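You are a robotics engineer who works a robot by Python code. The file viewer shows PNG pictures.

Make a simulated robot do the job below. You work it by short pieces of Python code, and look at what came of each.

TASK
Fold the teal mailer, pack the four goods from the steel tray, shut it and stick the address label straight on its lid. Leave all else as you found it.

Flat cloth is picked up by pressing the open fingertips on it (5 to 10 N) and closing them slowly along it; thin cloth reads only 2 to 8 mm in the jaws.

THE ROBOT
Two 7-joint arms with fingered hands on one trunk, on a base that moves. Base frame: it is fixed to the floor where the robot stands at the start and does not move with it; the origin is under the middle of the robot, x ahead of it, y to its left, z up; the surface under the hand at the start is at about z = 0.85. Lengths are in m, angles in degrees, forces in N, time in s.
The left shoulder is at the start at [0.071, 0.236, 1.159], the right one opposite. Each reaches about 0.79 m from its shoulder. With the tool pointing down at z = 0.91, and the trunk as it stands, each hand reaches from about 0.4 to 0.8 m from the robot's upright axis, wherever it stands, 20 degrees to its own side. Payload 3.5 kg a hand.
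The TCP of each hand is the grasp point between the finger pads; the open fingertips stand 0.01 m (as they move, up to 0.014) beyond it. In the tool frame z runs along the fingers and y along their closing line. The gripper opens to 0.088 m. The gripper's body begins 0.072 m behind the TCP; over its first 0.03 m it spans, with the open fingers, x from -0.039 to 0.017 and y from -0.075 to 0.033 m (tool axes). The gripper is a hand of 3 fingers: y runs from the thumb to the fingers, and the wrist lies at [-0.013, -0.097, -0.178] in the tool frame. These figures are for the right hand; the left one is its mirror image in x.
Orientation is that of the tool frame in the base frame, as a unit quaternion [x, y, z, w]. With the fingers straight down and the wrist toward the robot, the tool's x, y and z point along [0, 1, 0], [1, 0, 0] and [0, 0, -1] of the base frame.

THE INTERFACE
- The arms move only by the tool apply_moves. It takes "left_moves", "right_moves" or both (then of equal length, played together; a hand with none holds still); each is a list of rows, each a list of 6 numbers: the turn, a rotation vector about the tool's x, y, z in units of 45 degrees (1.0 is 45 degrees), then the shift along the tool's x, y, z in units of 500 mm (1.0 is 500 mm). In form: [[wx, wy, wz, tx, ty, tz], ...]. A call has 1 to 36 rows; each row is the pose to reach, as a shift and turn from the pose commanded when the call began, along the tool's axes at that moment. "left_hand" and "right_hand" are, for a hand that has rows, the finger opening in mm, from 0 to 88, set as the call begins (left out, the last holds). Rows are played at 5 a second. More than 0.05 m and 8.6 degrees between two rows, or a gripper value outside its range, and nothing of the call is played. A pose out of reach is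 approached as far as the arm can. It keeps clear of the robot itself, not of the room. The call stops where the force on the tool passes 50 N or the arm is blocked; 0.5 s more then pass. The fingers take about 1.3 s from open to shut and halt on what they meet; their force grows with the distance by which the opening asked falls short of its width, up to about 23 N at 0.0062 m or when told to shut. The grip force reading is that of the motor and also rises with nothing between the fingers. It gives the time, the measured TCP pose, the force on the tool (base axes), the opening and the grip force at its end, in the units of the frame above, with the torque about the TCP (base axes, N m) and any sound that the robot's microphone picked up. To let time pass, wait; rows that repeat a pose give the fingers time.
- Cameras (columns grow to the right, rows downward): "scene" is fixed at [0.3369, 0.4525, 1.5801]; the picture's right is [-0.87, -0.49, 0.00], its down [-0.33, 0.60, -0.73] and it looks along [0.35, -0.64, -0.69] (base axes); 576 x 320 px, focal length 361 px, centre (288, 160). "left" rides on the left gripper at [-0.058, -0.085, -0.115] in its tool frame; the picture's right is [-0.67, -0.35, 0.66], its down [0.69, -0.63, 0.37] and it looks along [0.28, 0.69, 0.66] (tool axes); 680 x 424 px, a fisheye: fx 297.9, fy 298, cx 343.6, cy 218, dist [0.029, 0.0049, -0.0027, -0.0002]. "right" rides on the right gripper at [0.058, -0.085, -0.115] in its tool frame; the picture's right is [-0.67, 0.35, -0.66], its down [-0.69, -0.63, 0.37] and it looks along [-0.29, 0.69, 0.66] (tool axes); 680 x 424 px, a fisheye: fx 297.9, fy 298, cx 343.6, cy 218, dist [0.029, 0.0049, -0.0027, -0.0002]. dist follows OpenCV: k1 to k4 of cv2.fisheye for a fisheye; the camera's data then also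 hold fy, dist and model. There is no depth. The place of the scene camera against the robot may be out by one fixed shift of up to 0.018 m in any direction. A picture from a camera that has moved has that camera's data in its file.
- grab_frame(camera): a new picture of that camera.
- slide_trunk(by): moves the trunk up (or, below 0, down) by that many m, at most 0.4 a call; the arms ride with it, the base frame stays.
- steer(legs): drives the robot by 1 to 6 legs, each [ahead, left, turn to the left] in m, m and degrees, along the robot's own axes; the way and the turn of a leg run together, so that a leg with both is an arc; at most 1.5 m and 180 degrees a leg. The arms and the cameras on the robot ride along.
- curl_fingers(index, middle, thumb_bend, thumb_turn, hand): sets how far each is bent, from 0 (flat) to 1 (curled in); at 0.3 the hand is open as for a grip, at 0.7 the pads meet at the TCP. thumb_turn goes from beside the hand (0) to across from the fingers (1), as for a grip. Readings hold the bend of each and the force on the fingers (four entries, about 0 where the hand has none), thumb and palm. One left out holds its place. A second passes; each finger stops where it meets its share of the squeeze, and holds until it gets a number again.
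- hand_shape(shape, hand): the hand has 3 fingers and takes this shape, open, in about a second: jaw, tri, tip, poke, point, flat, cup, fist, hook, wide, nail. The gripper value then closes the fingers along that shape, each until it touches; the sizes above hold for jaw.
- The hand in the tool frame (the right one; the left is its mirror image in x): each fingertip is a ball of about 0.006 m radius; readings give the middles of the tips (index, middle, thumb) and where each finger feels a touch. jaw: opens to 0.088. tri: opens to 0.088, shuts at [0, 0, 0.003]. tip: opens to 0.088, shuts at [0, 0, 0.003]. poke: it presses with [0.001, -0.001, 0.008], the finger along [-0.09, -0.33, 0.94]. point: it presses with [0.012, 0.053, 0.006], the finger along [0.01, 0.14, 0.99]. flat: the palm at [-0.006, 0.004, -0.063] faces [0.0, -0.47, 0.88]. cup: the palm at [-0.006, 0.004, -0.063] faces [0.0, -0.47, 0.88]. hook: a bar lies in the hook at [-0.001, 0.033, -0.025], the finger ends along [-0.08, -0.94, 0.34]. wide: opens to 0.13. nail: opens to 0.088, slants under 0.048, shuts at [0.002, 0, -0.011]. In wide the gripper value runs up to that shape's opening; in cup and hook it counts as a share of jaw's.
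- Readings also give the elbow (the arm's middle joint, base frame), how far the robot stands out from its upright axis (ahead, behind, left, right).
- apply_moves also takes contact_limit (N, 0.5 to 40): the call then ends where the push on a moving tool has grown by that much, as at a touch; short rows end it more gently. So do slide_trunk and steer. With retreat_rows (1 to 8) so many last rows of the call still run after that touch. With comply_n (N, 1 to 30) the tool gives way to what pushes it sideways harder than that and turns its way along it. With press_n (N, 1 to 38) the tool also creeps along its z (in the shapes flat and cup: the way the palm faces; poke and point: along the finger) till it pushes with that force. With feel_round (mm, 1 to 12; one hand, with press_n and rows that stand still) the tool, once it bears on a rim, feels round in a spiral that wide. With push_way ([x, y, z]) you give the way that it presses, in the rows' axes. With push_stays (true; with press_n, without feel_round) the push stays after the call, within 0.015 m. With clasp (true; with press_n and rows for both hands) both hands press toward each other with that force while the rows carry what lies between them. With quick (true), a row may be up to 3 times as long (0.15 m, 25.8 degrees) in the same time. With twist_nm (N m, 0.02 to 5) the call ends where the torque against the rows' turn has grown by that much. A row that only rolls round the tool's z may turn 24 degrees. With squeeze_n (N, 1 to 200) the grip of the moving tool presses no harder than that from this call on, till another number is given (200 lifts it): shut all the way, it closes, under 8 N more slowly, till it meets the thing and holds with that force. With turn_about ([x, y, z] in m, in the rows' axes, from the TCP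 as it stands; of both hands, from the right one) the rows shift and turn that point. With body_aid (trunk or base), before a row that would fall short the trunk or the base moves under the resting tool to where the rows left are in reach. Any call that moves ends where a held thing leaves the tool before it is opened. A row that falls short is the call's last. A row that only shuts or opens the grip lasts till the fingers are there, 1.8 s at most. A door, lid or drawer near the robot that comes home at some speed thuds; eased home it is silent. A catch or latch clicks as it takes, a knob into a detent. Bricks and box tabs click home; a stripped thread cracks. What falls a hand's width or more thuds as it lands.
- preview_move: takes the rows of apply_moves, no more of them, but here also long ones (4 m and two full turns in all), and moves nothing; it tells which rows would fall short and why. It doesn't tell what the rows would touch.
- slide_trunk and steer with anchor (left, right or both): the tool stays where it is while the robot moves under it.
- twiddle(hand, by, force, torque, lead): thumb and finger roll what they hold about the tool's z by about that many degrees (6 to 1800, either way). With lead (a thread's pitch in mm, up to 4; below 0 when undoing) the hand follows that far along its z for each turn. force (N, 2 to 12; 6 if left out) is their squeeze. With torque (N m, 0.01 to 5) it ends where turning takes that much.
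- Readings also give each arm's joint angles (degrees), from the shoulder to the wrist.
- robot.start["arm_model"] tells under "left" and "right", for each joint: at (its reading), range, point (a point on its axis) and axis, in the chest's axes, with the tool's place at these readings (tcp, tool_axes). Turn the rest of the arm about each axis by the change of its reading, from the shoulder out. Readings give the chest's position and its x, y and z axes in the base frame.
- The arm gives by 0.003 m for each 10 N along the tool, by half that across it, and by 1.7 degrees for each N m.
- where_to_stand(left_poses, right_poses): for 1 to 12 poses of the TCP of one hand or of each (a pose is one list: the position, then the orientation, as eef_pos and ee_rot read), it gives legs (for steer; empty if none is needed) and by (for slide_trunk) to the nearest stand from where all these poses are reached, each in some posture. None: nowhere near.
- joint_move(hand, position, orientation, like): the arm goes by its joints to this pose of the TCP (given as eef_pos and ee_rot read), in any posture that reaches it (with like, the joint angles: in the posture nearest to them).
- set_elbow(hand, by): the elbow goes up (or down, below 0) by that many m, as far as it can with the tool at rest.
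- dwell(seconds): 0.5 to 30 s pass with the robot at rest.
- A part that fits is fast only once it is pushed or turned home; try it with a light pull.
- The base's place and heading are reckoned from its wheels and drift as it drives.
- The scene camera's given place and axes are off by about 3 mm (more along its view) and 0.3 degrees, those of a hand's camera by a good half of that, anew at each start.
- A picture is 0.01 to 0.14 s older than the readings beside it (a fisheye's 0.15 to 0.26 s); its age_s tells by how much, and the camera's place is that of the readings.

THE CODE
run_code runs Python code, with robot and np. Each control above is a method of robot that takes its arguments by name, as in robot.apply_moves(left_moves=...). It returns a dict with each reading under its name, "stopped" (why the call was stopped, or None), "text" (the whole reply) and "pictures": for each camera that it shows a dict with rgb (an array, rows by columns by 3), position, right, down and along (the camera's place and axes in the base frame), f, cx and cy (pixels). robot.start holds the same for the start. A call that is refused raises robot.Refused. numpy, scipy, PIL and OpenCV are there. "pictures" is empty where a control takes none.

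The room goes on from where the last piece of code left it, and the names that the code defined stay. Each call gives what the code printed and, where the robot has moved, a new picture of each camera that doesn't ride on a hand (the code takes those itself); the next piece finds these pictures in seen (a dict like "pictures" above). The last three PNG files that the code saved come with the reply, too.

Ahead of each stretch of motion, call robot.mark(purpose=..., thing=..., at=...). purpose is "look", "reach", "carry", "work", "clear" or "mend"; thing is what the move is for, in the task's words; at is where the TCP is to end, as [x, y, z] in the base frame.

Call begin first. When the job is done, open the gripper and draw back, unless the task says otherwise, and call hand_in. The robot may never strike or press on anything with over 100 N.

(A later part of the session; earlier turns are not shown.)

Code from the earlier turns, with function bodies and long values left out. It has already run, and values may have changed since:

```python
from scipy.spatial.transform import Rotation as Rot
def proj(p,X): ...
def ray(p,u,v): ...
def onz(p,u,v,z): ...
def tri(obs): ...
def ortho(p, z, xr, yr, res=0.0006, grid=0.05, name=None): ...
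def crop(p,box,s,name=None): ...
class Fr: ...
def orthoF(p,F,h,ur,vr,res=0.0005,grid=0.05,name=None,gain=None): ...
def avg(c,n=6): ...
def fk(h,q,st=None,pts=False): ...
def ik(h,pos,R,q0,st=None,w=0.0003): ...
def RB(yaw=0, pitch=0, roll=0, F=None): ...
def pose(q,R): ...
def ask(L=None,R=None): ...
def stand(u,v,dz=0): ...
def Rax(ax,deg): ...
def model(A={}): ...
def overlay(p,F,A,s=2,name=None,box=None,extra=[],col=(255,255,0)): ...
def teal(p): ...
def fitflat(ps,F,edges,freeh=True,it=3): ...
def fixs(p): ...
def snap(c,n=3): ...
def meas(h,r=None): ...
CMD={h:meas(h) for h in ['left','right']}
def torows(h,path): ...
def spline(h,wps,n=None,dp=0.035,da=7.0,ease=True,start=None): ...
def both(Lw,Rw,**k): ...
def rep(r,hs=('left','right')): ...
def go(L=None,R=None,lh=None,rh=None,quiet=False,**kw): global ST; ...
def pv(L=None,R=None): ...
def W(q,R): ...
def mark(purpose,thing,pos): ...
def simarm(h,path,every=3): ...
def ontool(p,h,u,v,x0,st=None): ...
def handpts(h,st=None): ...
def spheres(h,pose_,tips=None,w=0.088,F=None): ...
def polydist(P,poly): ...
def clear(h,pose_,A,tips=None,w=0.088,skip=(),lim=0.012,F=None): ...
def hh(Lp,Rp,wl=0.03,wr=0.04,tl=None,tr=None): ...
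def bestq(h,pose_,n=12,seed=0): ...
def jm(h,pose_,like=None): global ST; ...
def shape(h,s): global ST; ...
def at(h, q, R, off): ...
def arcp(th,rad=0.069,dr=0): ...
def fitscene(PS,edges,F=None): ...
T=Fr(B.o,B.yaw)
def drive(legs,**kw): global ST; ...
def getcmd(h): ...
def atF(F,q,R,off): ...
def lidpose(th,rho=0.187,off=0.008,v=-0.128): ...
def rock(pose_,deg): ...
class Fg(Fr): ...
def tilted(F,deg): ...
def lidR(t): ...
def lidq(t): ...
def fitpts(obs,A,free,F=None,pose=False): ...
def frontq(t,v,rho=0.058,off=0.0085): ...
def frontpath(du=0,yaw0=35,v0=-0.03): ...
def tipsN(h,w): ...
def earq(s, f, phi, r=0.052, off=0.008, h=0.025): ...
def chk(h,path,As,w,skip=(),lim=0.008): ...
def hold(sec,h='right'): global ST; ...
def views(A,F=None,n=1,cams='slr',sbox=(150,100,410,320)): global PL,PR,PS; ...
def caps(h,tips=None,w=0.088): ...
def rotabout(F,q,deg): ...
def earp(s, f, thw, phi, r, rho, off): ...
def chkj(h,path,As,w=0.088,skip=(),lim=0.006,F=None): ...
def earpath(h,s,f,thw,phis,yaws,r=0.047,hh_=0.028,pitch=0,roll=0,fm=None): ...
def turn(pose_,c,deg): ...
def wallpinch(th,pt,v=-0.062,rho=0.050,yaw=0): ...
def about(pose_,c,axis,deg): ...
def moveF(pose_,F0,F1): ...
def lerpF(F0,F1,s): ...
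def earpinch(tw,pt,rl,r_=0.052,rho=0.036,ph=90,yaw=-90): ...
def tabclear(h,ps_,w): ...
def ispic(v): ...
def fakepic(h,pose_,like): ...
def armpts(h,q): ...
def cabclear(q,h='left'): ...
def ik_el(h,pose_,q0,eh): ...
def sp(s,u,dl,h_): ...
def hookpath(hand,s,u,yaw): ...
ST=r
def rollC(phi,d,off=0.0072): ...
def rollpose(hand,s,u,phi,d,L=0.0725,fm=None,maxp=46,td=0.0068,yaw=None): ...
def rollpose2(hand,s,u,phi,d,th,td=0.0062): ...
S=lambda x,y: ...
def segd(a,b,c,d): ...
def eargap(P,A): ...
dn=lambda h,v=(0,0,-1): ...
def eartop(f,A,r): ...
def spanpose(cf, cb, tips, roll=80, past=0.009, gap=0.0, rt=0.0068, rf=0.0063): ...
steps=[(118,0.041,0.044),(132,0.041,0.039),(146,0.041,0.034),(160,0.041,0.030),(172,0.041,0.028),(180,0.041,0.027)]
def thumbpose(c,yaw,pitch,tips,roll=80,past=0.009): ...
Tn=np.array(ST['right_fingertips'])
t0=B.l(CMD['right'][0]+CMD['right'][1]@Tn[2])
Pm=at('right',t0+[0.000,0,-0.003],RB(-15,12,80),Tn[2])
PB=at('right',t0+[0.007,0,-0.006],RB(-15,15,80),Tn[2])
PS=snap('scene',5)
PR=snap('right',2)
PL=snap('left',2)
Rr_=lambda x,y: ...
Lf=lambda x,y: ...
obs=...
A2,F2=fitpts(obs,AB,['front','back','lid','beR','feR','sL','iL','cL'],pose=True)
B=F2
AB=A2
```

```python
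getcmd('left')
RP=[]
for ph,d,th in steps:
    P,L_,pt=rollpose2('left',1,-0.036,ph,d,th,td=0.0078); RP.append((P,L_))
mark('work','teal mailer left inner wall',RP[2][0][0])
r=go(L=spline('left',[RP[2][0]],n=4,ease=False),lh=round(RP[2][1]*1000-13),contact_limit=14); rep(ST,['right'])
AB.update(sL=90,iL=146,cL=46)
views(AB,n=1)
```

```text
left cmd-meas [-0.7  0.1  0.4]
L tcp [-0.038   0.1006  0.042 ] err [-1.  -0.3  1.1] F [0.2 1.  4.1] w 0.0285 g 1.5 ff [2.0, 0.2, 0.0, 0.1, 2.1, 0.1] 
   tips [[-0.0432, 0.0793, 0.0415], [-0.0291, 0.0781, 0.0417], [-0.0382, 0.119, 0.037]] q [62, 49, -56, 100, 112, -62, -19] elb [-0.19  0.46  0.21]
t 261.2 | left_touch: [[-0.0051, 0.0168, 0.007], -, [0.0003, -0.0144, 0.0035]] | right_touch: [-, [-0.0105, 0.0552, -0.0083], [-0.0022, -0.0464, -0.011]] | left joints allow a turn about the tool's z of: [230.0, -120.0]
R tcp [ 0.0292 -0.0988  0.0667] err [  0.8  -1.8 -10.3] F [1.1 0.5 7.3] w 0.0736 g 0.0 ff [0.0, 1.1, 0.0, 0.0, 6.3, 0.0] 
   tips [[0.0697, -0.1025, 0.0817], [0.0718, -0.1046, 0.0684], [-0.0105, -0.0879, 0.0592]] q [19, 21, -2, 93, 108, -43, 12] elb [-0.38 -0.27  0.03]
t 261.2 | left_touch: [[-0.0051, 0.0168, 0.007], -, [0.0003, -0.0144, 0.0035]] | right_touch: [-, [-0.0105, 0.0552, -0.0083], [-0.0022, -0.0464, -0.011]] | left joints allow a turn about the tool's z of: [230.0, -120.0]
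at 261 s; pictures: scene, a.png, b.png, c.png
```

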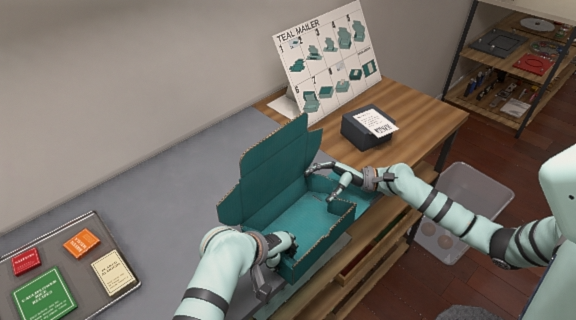

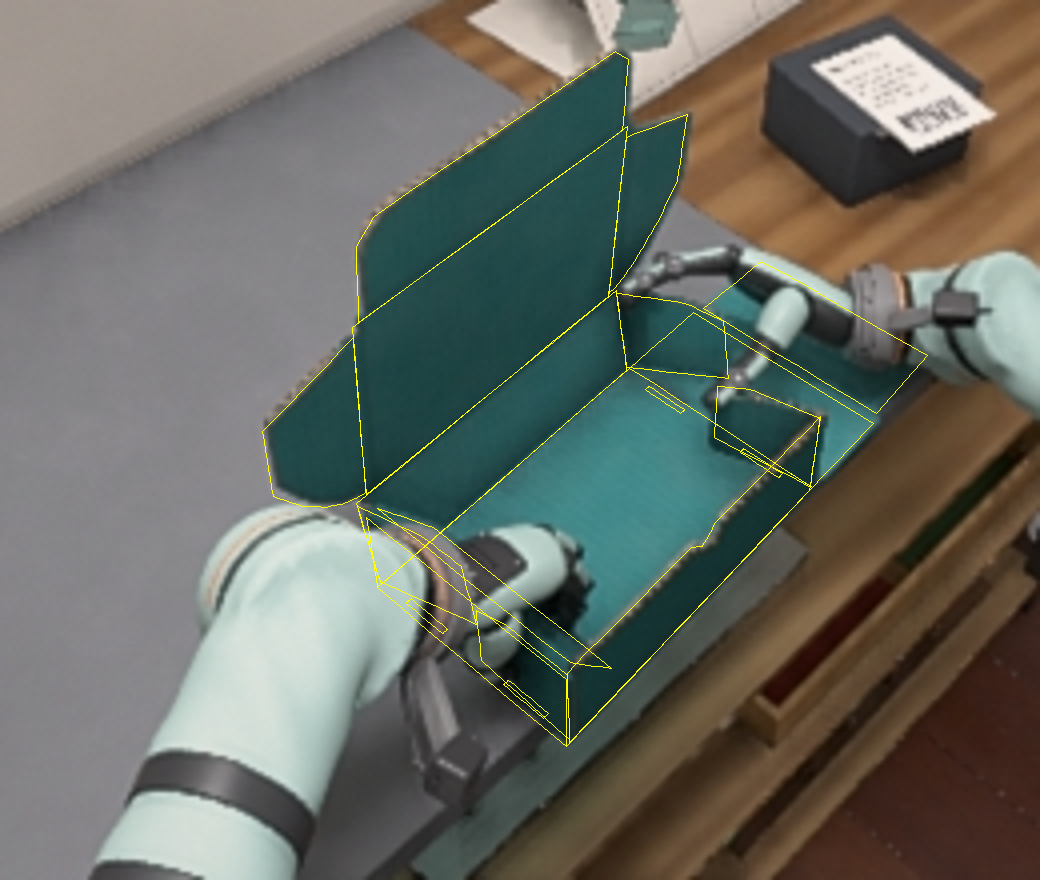

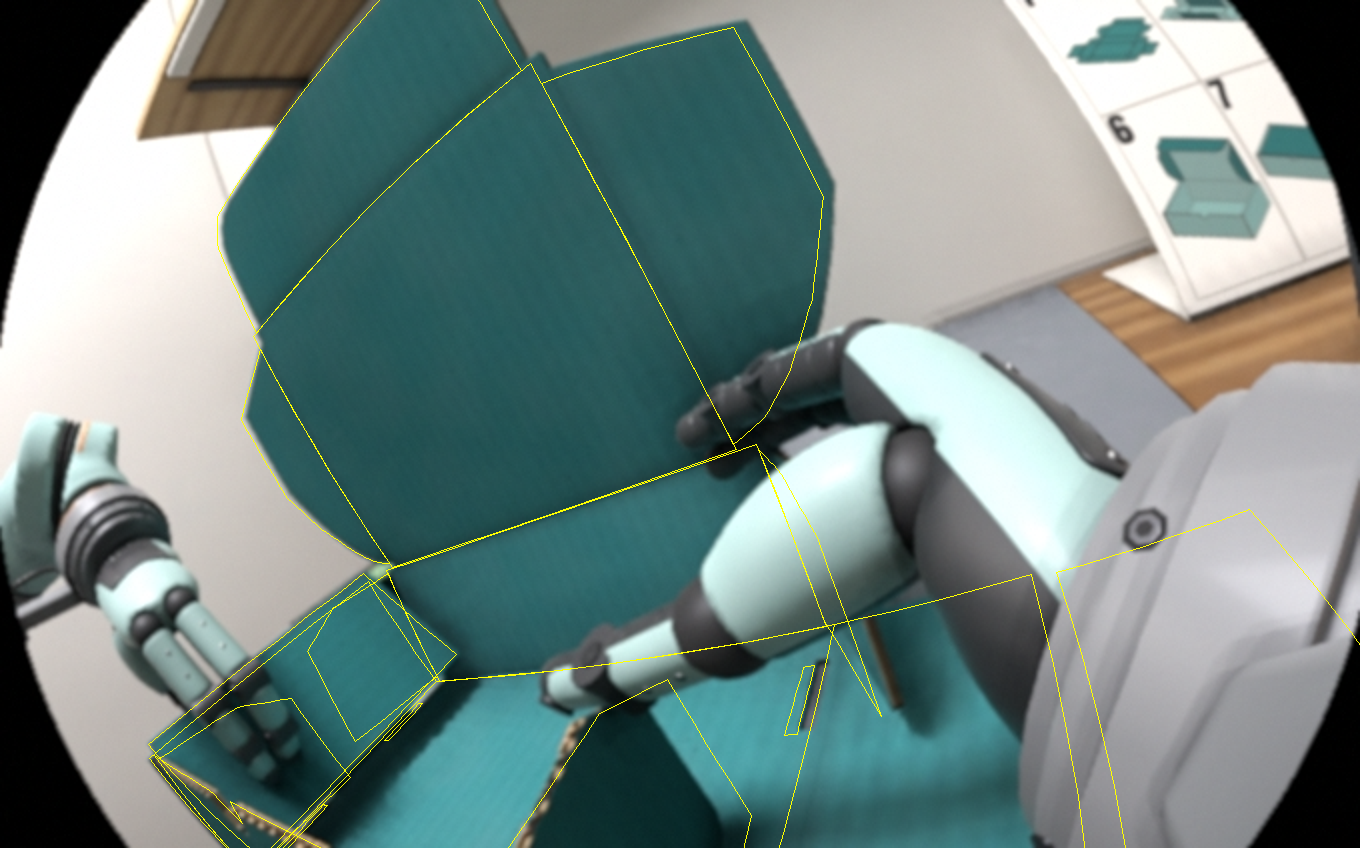

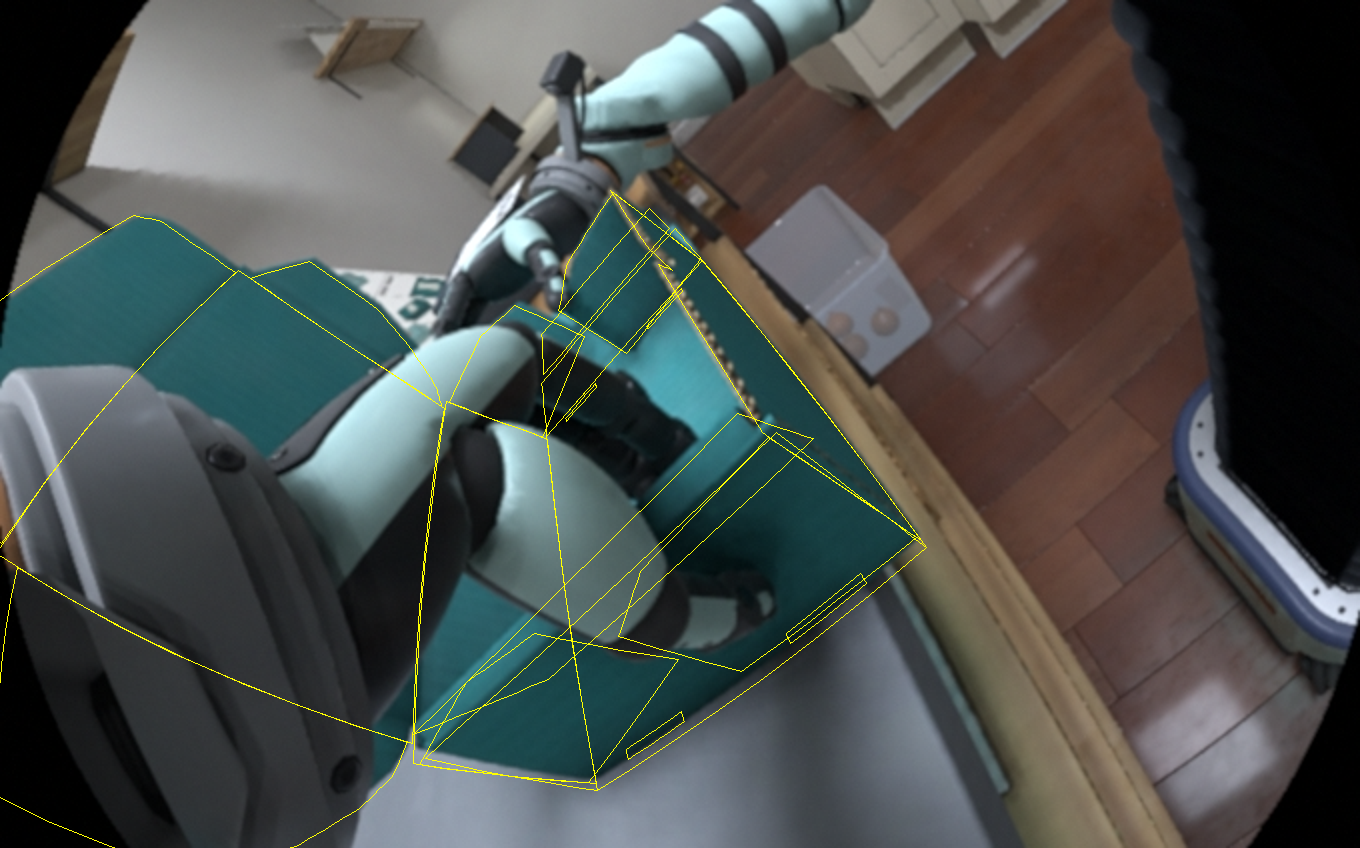

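```python
mark('work','teal mailer left inner wall',RP[4][0][0])
r=go(L=spline('left',[RP[3][0]],n=3,ease=False),lh=round(RP[3][1]*1000-14),contact_limit=14)
if not r['stopped'] and max(r['left_finger forces'])<8:
    r=go(L=spline('left',[RP[4][0]],n=3,ease=False),lh=round(RP[4][1]*1000-14),contact_limit=14)
rep(ST,['right'])
AB.update(sL=90,iL=170,cL=70)
views(AB,n=1)
```

```text
L tcp [-0.0368  0.1034  0.0401] err [ 0.2 -1.2  4.8] F [ 0.1 -0.8 12.2] w 0.0252 g 9.3 ff [9.8, 4.9, 0.0, 0.0, 9.8, 0.0] 
   tips [[-0.0419, 0.0843, 0.0393], [-0.0271, 0.0834, 0.0397], [-0.0368, 0.1181, 0.0366]] q [63, 49, -57, 100, 111, -63, -17] elb [-0.18  0.46  0.21]
t 262.4 | left_touch: [[-0.0048, 0.0158, 0.0044], [0.0101, 0.0174, 0.0055], [-0.0003, -0.0108, 0.0017]] | right_touch: [-, [-0.0107, 0.0546, -0.0084], [-0.0024, -0.0453, -0.0101]] | left joints allow a turn about the tool's z of: [230.0, -120.0]
R tcp [ 0.029  -0.0988  0.0667] err [  0.6  -1.7 -10.3] F [ 1.   0.9 11.7] w 0.0733 g 0.0 ff [0.1, 3.9, 0.0, 0.1, 11.9, 0.0] 
   tips [[0.0696, -0.1023, 0.0816], [0.0731, -0.1051, 0.0689], [-0.0115, -0.0884, 0.0576]] q [19, 21, -2, 93, 108, -43, 13] elb [-0.39 -0.27  0.03]
t 262.4 | left_touch: [[-0.0048, 0.0158, 0.0044], [0.0101, 0.0174, 0.0055], [-0.0003, -0.0108, 0.0017]] | right_touch: [-, [-0.0107, 0.0546, -0.0084], [-0.0024, -0.0453, -0.0101]] | left joints allow a turn about the tool's z of: [230.0, -120.0]
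at 263 s; pictures: scene, a.png, b.png, c.png
```

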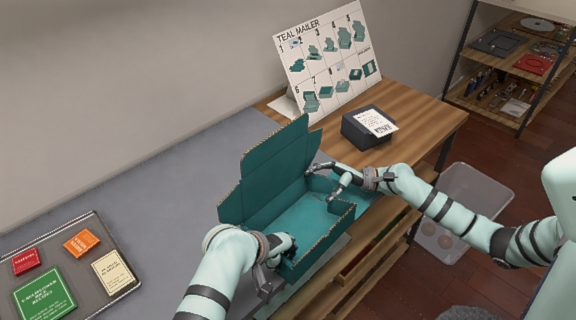

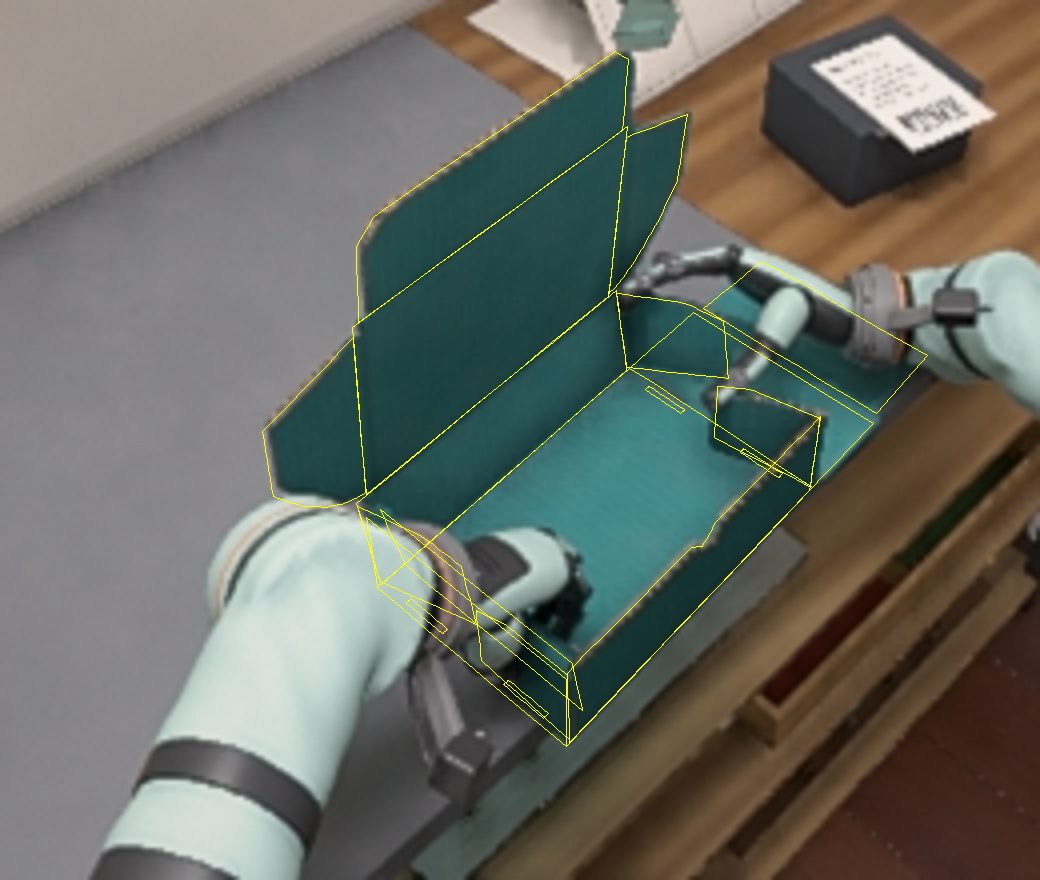

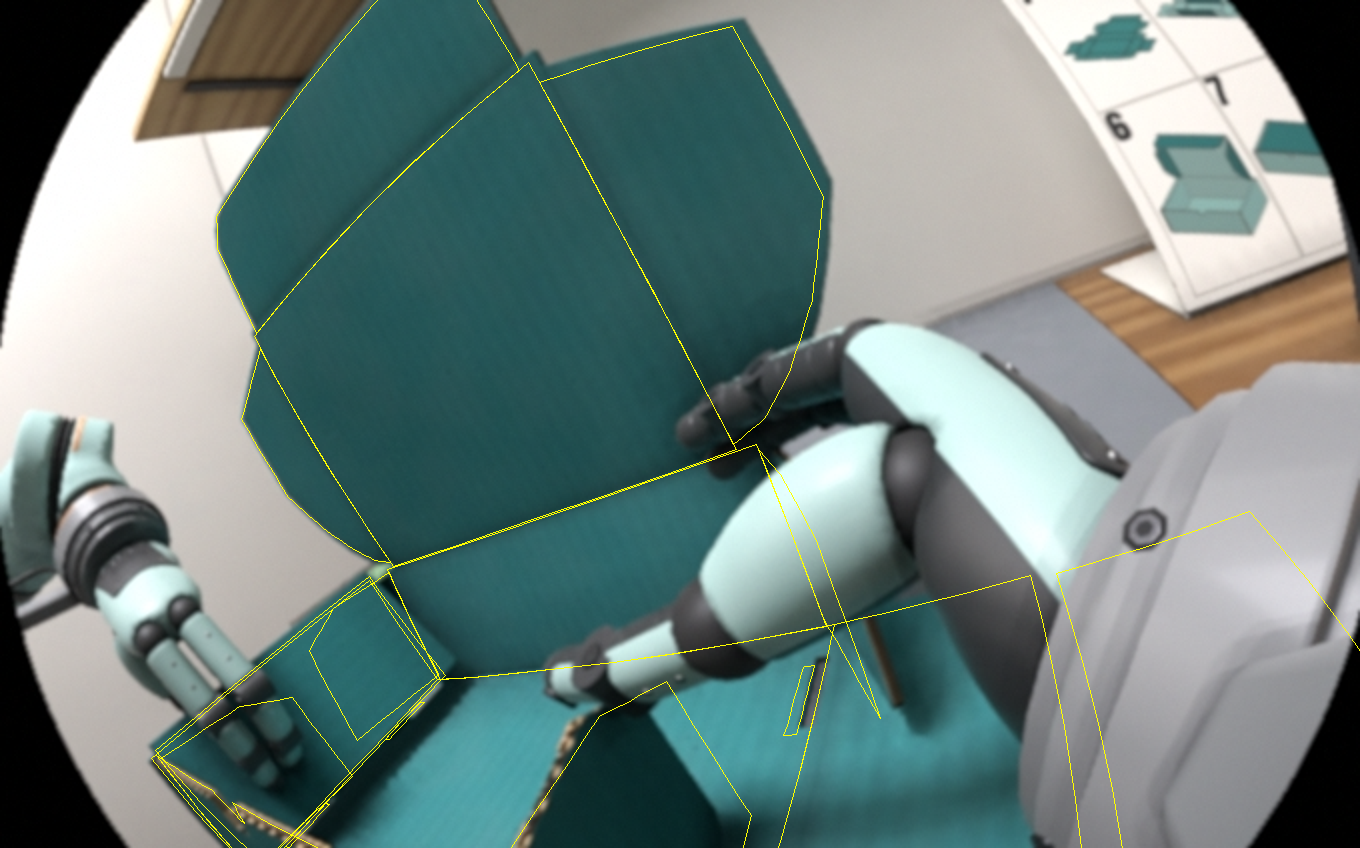

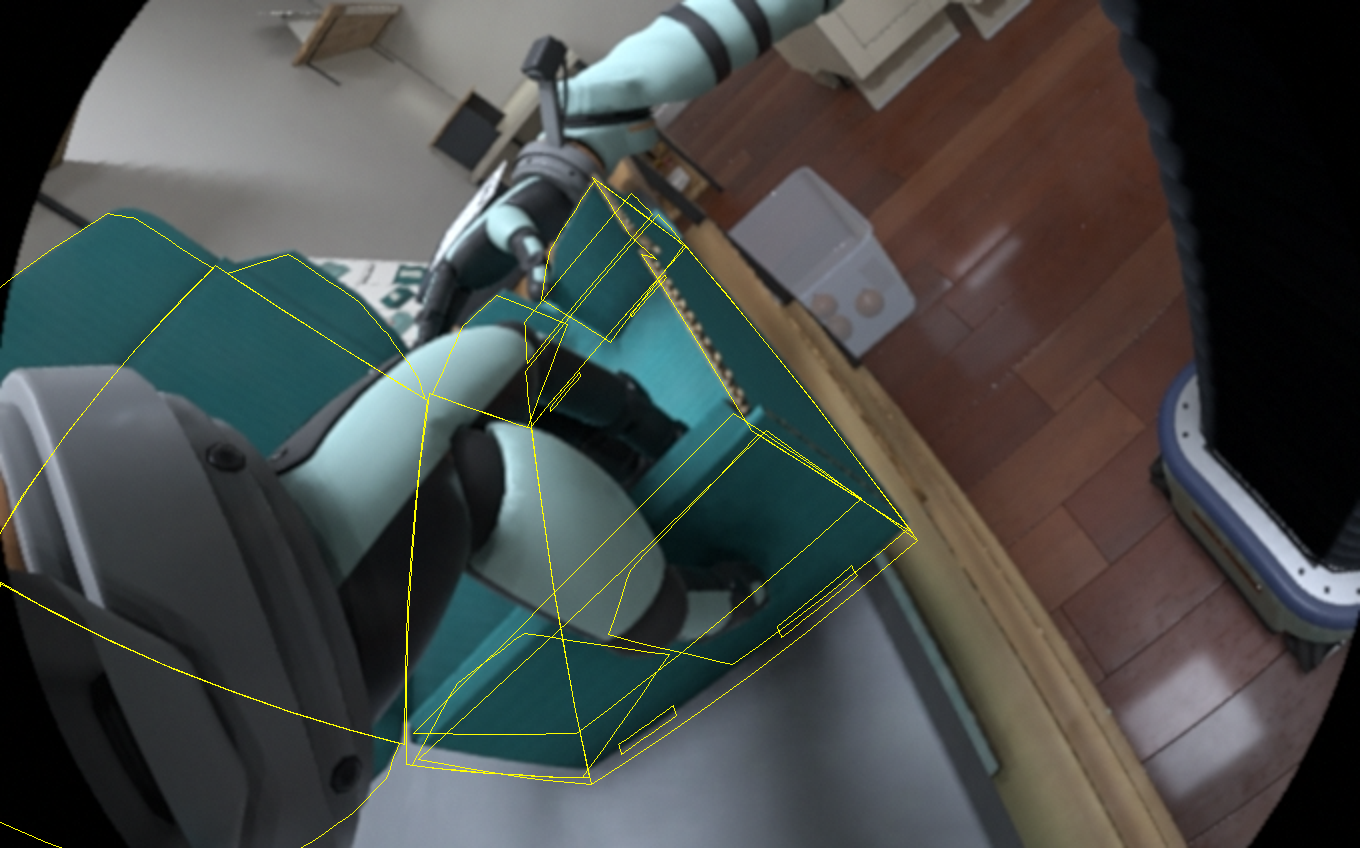

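```python
print(ST['right_bend'],ST['right_fingertips'])
B=Fr(B.w([-0.001,-0.003,0]),B.yaw)
getcmd('left')
Pe=(CMD['left'][0]+np.array([0,0,0.0055]),CMD['left'][1])
mark('work','teal mailer back wall',meas('right')[0])
r=go(L=spline('left',[Pe],n=2,ease=False),lh=27)
ST=r=robot.curl_fingers(hand='right',index=0.47,middle=0.47); rep(r); print(r['right_bend'])
AB.update(sL=91,iL=150,cL=50,back=88)
views(AB,n=1,cams='sr')
```

```text
[0.37, 0.37, 0.37, 0.97] [[0.0047, 0.043, 0.0031], [-0.0087, 0.0436, 0.0034], [0.0023, -0.0427, 0.0025]]
left cmd-meas [-0.5  1.5 -5.2]
L tcp [-0.036   0.1055  0.0406] err [ 0.3 -2.3  0.2] F [-0.3 -1.9  2.3] w 0.0281 g 0.1 ff [2.1, 1.3, 0.0, 0.0, 0.5, 0.0] 
   tips [[-0.0412, 0.0835, 0.0405], [-0.0259, 0.0837, 0.0398], [-0.0355, 0.1226, 0.0366]] q [63, 49, -57, 100, 112, -64, -17] elb [-0.18  0.46  0.21]
t 263.4 | left_touch: [[-0.0047, 0.018, 0.0054], [0.0099, 0.0186, 0.0048], [-0.0001, -0.0112, 0.0023]] | right_touch: [-, [-0.0109, 0.0554, -0.0074], [-0.0047, -0.0456, -0.0082]] | left joints allow a turn about the tool's z of: [230.0, -120.0]
L tcp [-0.0362  0.1061  0.0412] err [ 0.1 -1.8  0.8] F [ 1.2 -1.4  2.2] w 0.0275 g 5.7 ff [3.8, 1.8, 0.1, 0.0, 4.7, 0.0] 
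   tips [[-0.0412, 0.0852, 0.0401], [-0.0268, 0.086, 0.0408], [-0.0364, 0.1205, 0.0382]] q [63, 49, -57, 100, 111, -64, -17] elb [-0.18  0.46  0.21]
R tcp [ 0.0306 -0.0941  0.0691] err [ 1.1 -0.1 -7.9] F [ 3.4  1.1 10.1] w 0.0585 g 5.5 ff [0.0, 0.1, 0.0, 0.1, 10.2, 0.0] 
   tips [[0.0594, -0.0954, 0.0815], [0.0606, -0.0979, 0.0676], [-0.0081, -0.0848, 0.057]] q [19, 22, -3, 94, 108, -43, 14] elb [-0.38 -0.27  0.03]
t 264.7 | left_touch: [[-0.0045, 0.0168, 0.0044], [0.0093, 0.016, 0.0041], [-0.0002, -0.0103, 0.0023]] | right_touch: [-, -, [-0.0055, -0.0459, -0.01]]
[0.47, 0.5, 0.37, 0.99]
at 265 s; pictures: scene, a.png, b.png
```

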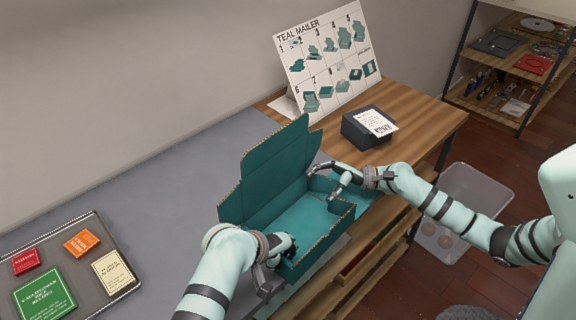

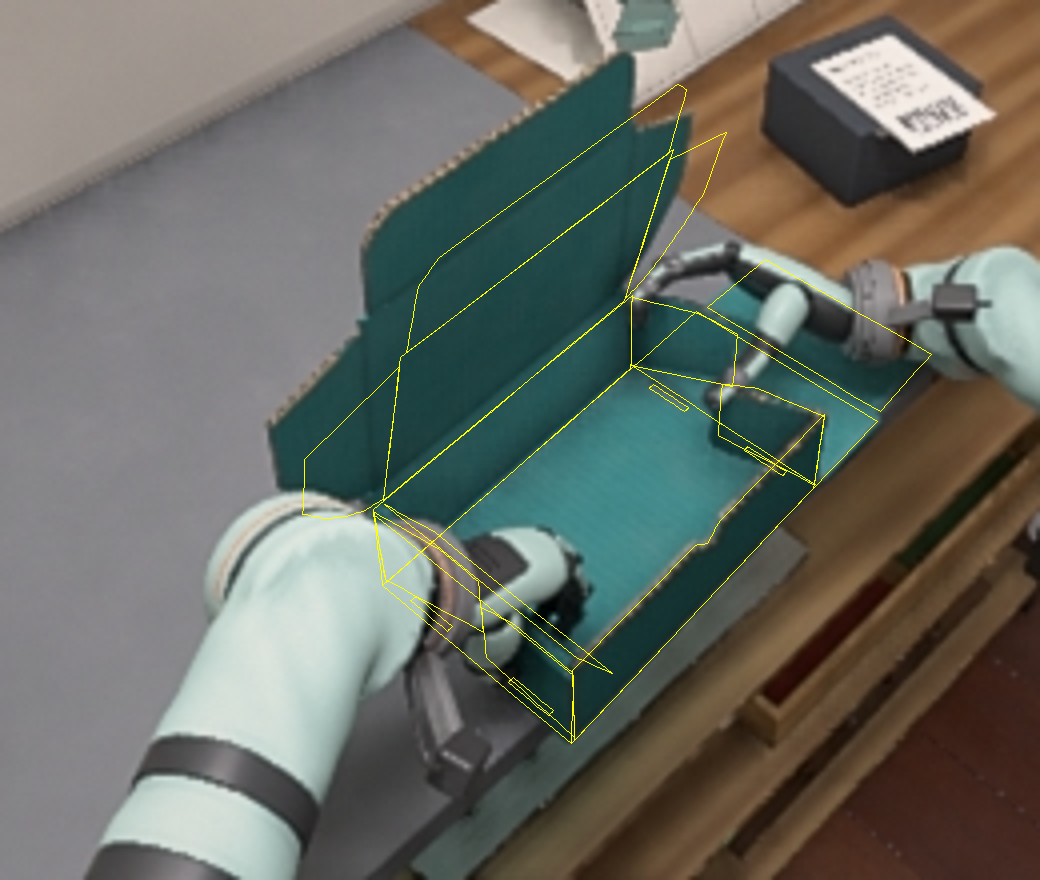

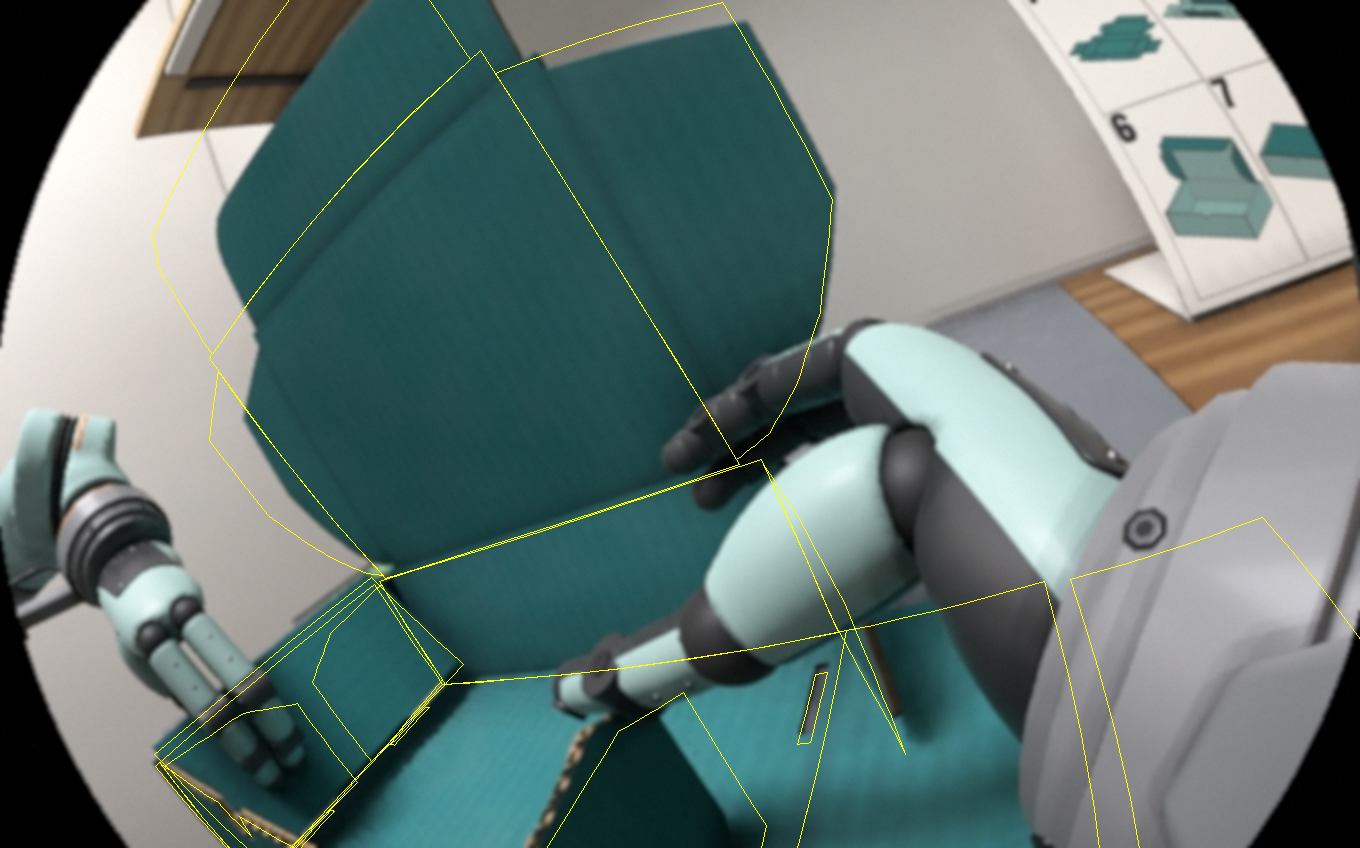

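```python
AB.update(back=80,lid=13.7,beR=65)
getcmd('right'); getcmd('left')
Tn=np.array(ST['right_fingertips']); p,R_=CMD['right']; print(Tn)
tc=p+R_@np.array([0,-0.0455,-0.010]); print('thumb link',B.l(tc))
def rot_t(yaw,pit):
    Q1=Rot.from_euler('z',yaw,degrees=True).as_matrix(); R1=Q1@R_
    ax=np.cross(R1[:,1],[0,0,1]); ax/=np.linalg.norm(ax); Q=Rot.from_rotvec(np.radians(pit)*ax).as_matrix()@Q1
    return (tc+Q@(p-tc),Q@R_)
def fingap(P,A,tip,dirv):
    E=np.array(model(A)['beR']); t=B.l(P[0]+P[1]@tip); dip=B.l(P[0]+P[1]@(tip+dirv))
    o=min([segd(t,dip,E[4],E[3]),segd(t,dip,E[3],E[2])],key=lambda x:x[0]); return round((o[0]-0.0063)*1000,1),round(o[1],2),o[2].round(4)
dv_=np.array([-0.001,0.010,-0.016])
for yw,pt in [(0,0),(-5,4),(-11,5.5),(-15,5),(-15,3),(-15,2),(-15,1)]:
    P=rot_t(yw,pt); print(yw,pt,B.l(P[0]+P[1]@Tn[1]).round(4),fingap(P,AB,Tn[1],dv_),tabclear('right',P,0.06))
simarm('right',[rot_t(-15,5)])
```

```text
right cmd-meas [-0.9 -0.6 -2.7]
left cmd-meas [ 0.2  1.9 -0.7]
[[ 0.0054  0.0308  0.0029]
 [-0.0086  0.0289  0.0032]
 [-0.0013 -0.0415  0.0026]]
thumb link [-0.01582075 -0.0965843   0.05669479]
0 0 [ 0.0598 -0.0985  0.0649] (np.float64(-0.8), np.float64(1.0), array([ 0.0679, -0.1208,  0.0678])) (np.float64(0.004), 'wrist')
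-5 4 [ 0.0586 -0.1049  0.0701] (np.float64(0.3), np.float64(0.92), array([ 0.0627, -0.1232,  0.0683])) (np.float64(0.007), 'wrist')
-11 5.5 [ 0.057  -0.1125  0.072 ] (np.float64(0.4), np.float64(0.62), array([ 0.0585, -0.1252,  0.0687])) (np.float64(0.015), 'wrist')
-15 5 [ 0.0558 -0.1176  0.0714] (np.float64(-1.6), np.float64(0.41), array([ 0.0564, -0.1262,  0.0689])) (np.float64(0.02), 'flange')
-15 3 [ 0.0562 -0.1178  0.0688] (np.float64(-4.3), np.float64(0.44), array([ 0.0564, -0.1262,  0.0689])) (np.float64(0.021), 'flange')
-15 2 [ 0.0564 -0.1179  0.0675] (np.float64(-5.5), np.float64(0.41), array([ 0.0575, -0.1257,  0.0688])) (np.float64(0.021), 'flange')
-15 1 [ 0.0565 -0.1179  0.0662] (np.float64(-5.5), np.float64(0.44), array([ 0.0575, -0.1257,  0.0688])) (np.float64(0.021), 'flange')
0 [ 13.  13.   1. 101.  89. -31.  13.] 0.0 0.0 elbow [-0.42 -0.23  0.01] wrist [-0.14 -0.23  0.06]
at 265 s; pictures: scene
```

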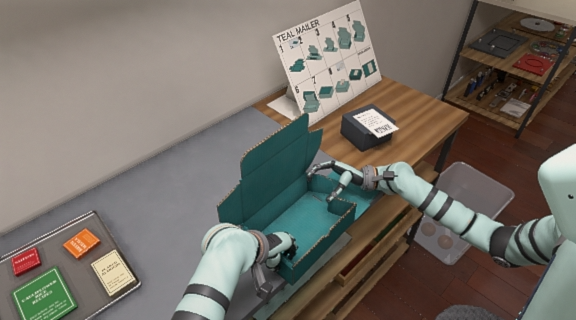

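```python
path=spline('right',[rot_t(-5,3),rot_t(-11,4.5),rot_t(-15,4.2),rot_t(-15,2.6)],n=7,ease=False)
mark('work','teal mailer back wall',path[-1][0])
r=go(R=path,L=[CMD['left']]*len(path),lh=31)
if r['right_finger forces'][1]>2.5 and r['right_finger forces'][4]>2:
    ST=r=robot.curl_fingers(hand='right',index=0.58,middle=0.60); rep(r); print(r['right_bend'])
AB.update(back=88)
views(AB,n=1,cams='sr')
```

```text
L tcp [-0.0363  0.1062  0.0413] err [-0.3 -1.8  0.8] F [ 0.8 -2.   1.7] w 0.0305 g 0.0 ff [1.5, 0.7, 0.1, 0.1, 0.1, 0.0] 
   tips [[-0.0404, 0.0835, 0.0409], [-0.0272, 0.0828, 0.04], [-0.0367, 0.1232, 0.038]] q [63, 49, -57, 100, 111, -64, -17] elb [-0.18  0.46  0.21]
R tcp [ 0.0303 -0.1059  0.0709] err [2.2 0.5 2.5] F [ 3.   1.1 10.8] w 0.0579 g 5.8 ff [0.0, 0.9, 0.0, 0.0, 10.8, 0.0] 
   tips [[0.0572, -0.1146, 0.0846], [0.0584, -0.1174, 0.0708], [-0.0039, -0.0868, 0.057]] q [13, 15, -1, 103, 83, -29, 22] elb [-0.42 -0.24  0.01]
t 266.6 | left_touch: [[-0.0053, 0.0178, 0.0046], [0.0093, 0.0173, 0.0055], -] | right_touch: [-, [-0.014, 0.0317, -0.0008], [-0.0053, -0.0461, -0.0106]] | left joints allow a turn about the tool's z of: [230.0, -120.0] | right joints allow a turn about the tool's z of: [0.0, 0.0]
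at 267 s; pictures: scene, a.png, b.png
```

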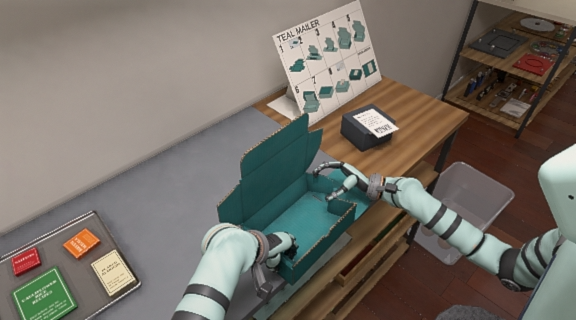

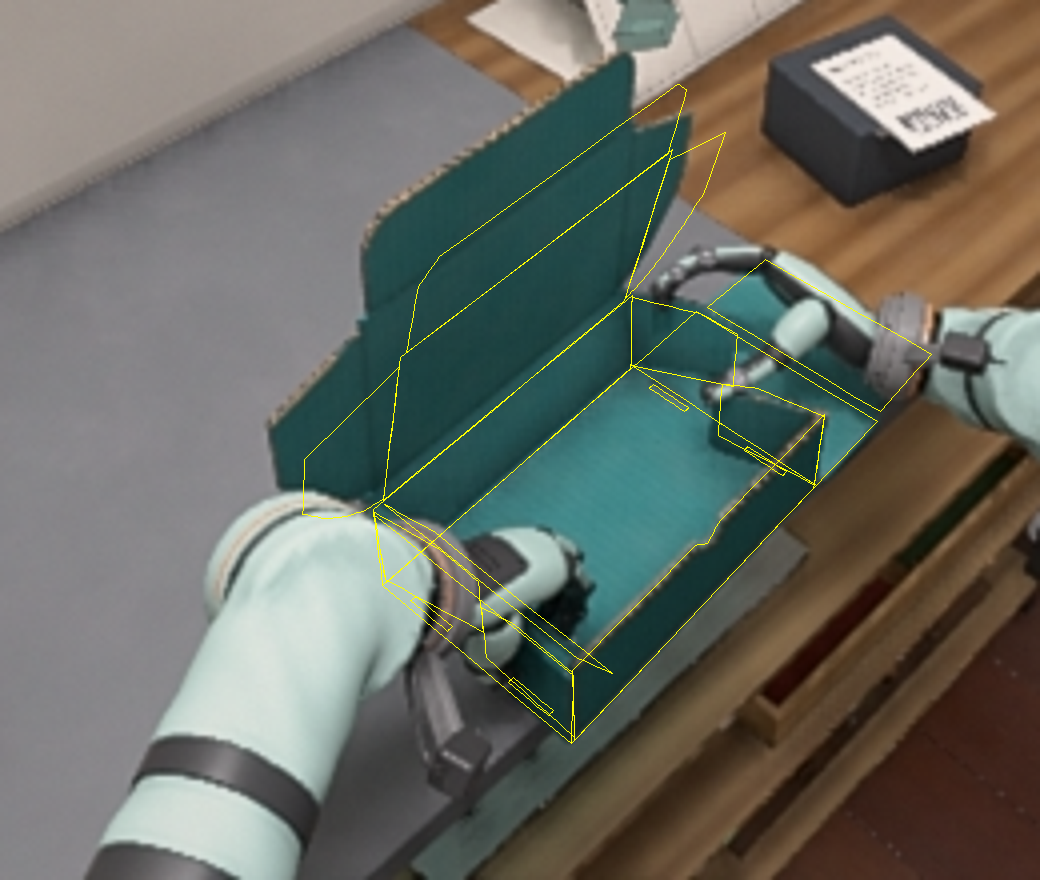

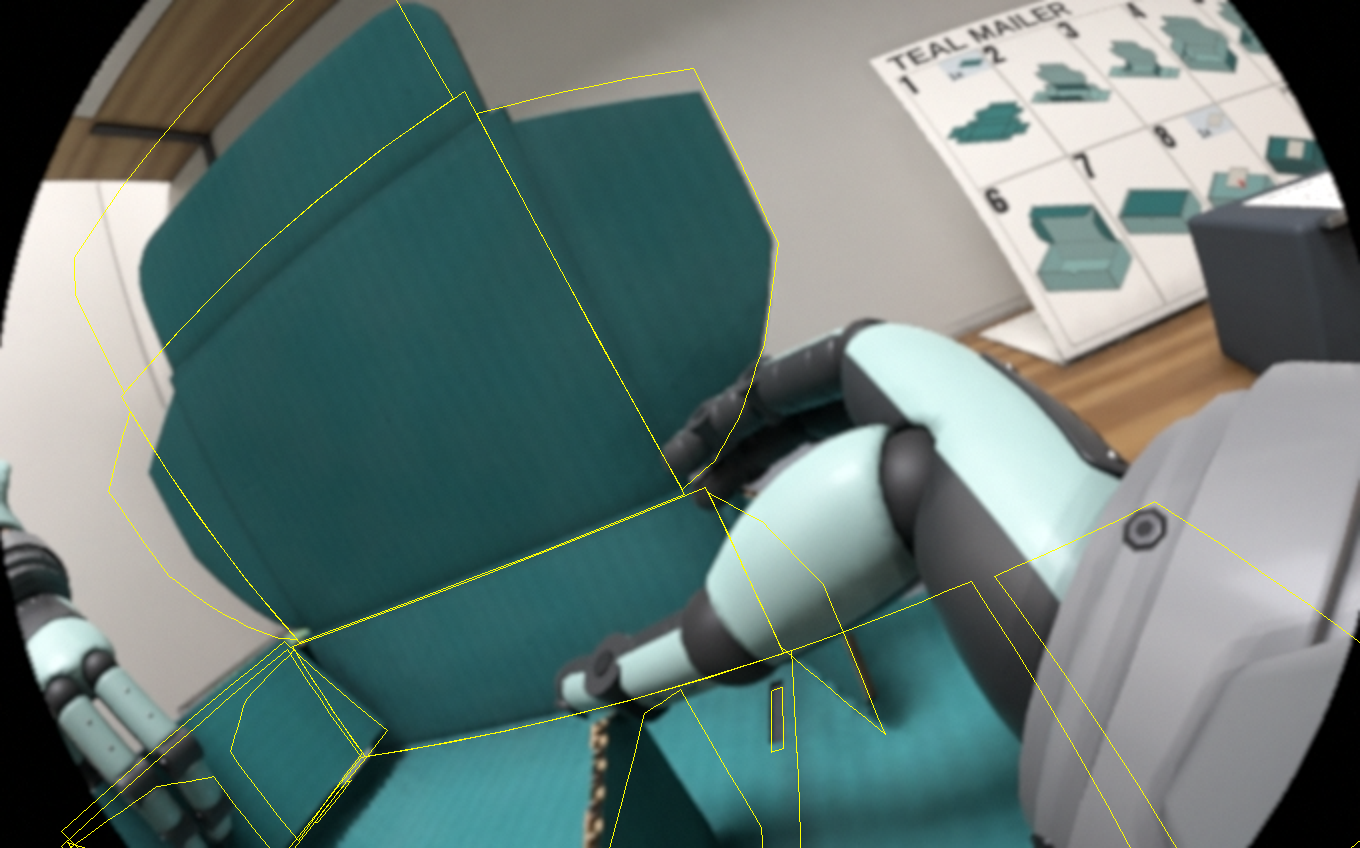

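```python
path=spline('right',[rot_t(-15.5,0.3)],n=2,ease=False)
r=go(R=path)
if r['right_finger forces'][1]>1.8 and r['right_finger forces'][4]>2:
    ST=r=robot.curl_fingers(hand='right',index=0.58,middle=0.60); rep(r); print(r['right_bend'])
views(AB,n=1,cams='sr')
```

```text
R tcp [ 0.0296 -0.1067  0.0685] err [1.1 0.2 1.9] F [ 2.9  1.2 13.8] w 0.0582 g 6.4 ff [0.0, 3.2, 0.1, 0.0, 9.9, 0.0] 
   tips [[0.0568, -0.1157, 0.0814], [0.0573, -0.118, 0.0684], [-0.005, -0.0874, 0.0558]] q [13, 15, -1, 103, 81, -30, 26] elb [-0.42 -0.24  0.01]
t 267.5 | left_touch: [[-0.0048, 0.0177, 0.0048], [0.0094, 0.0183, 0.0048], -] | right_touch: [-, [-0.0113, 0.0349, -0.0024], [-0.0047, -0.046, -0.0101]] | right joints allow a turn about the tool's z of: [0.0, 0.0]
L tcp [-0.0364  0.1063  0.0412] err [-0.3 -1.7  0.7] F [ 0. -1.  0.] w 0.0317 g 0.1 ff [1.4, 0.4, 0.0, 0.0, 0.4, 0.1] 
   tips [[-0.0413, 0.085, 0.0411], [-0.0272, 0.0844, 0.041], [-0.0367, 0.1233, 0.0379]] q [63, 49, -57, 100, 111, -64, -17] elb [-0.18  0.46  0.21]
R tcp [ 0.0295 -0.1073  0.0687] err [ 1.  -0.3  2.1] F [ 2.9  1.  12.5] w 0.0474 g 7.0 ff [0.1, 4.3, 0.0, 0.1, 10.0, 0.0] 
   tips [[0.0475, -0.1121, 0.077], [0.0549, -0.1157, 0.0662], [-0.0047, -0.0879, 0.0556]] q [12, 15, -1, 103, 79, -30, 27] elb [-0.42 -0.24  0.01]
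t 268.8 | left_touch: [[-0.0053, 0.0163, 0.0048], [0.0094, 0.0172, 0.0054], [-0.0002, -0.0114, 0.0021]] | right_touch: [-, [-0.0113, 0.03, 0.0004], [-0.0062, -0.0464, -0.01]]
[0.57, 0.52, 0.37, 1.0]
at 269 s; pictures: scene, a.png, b.png
```

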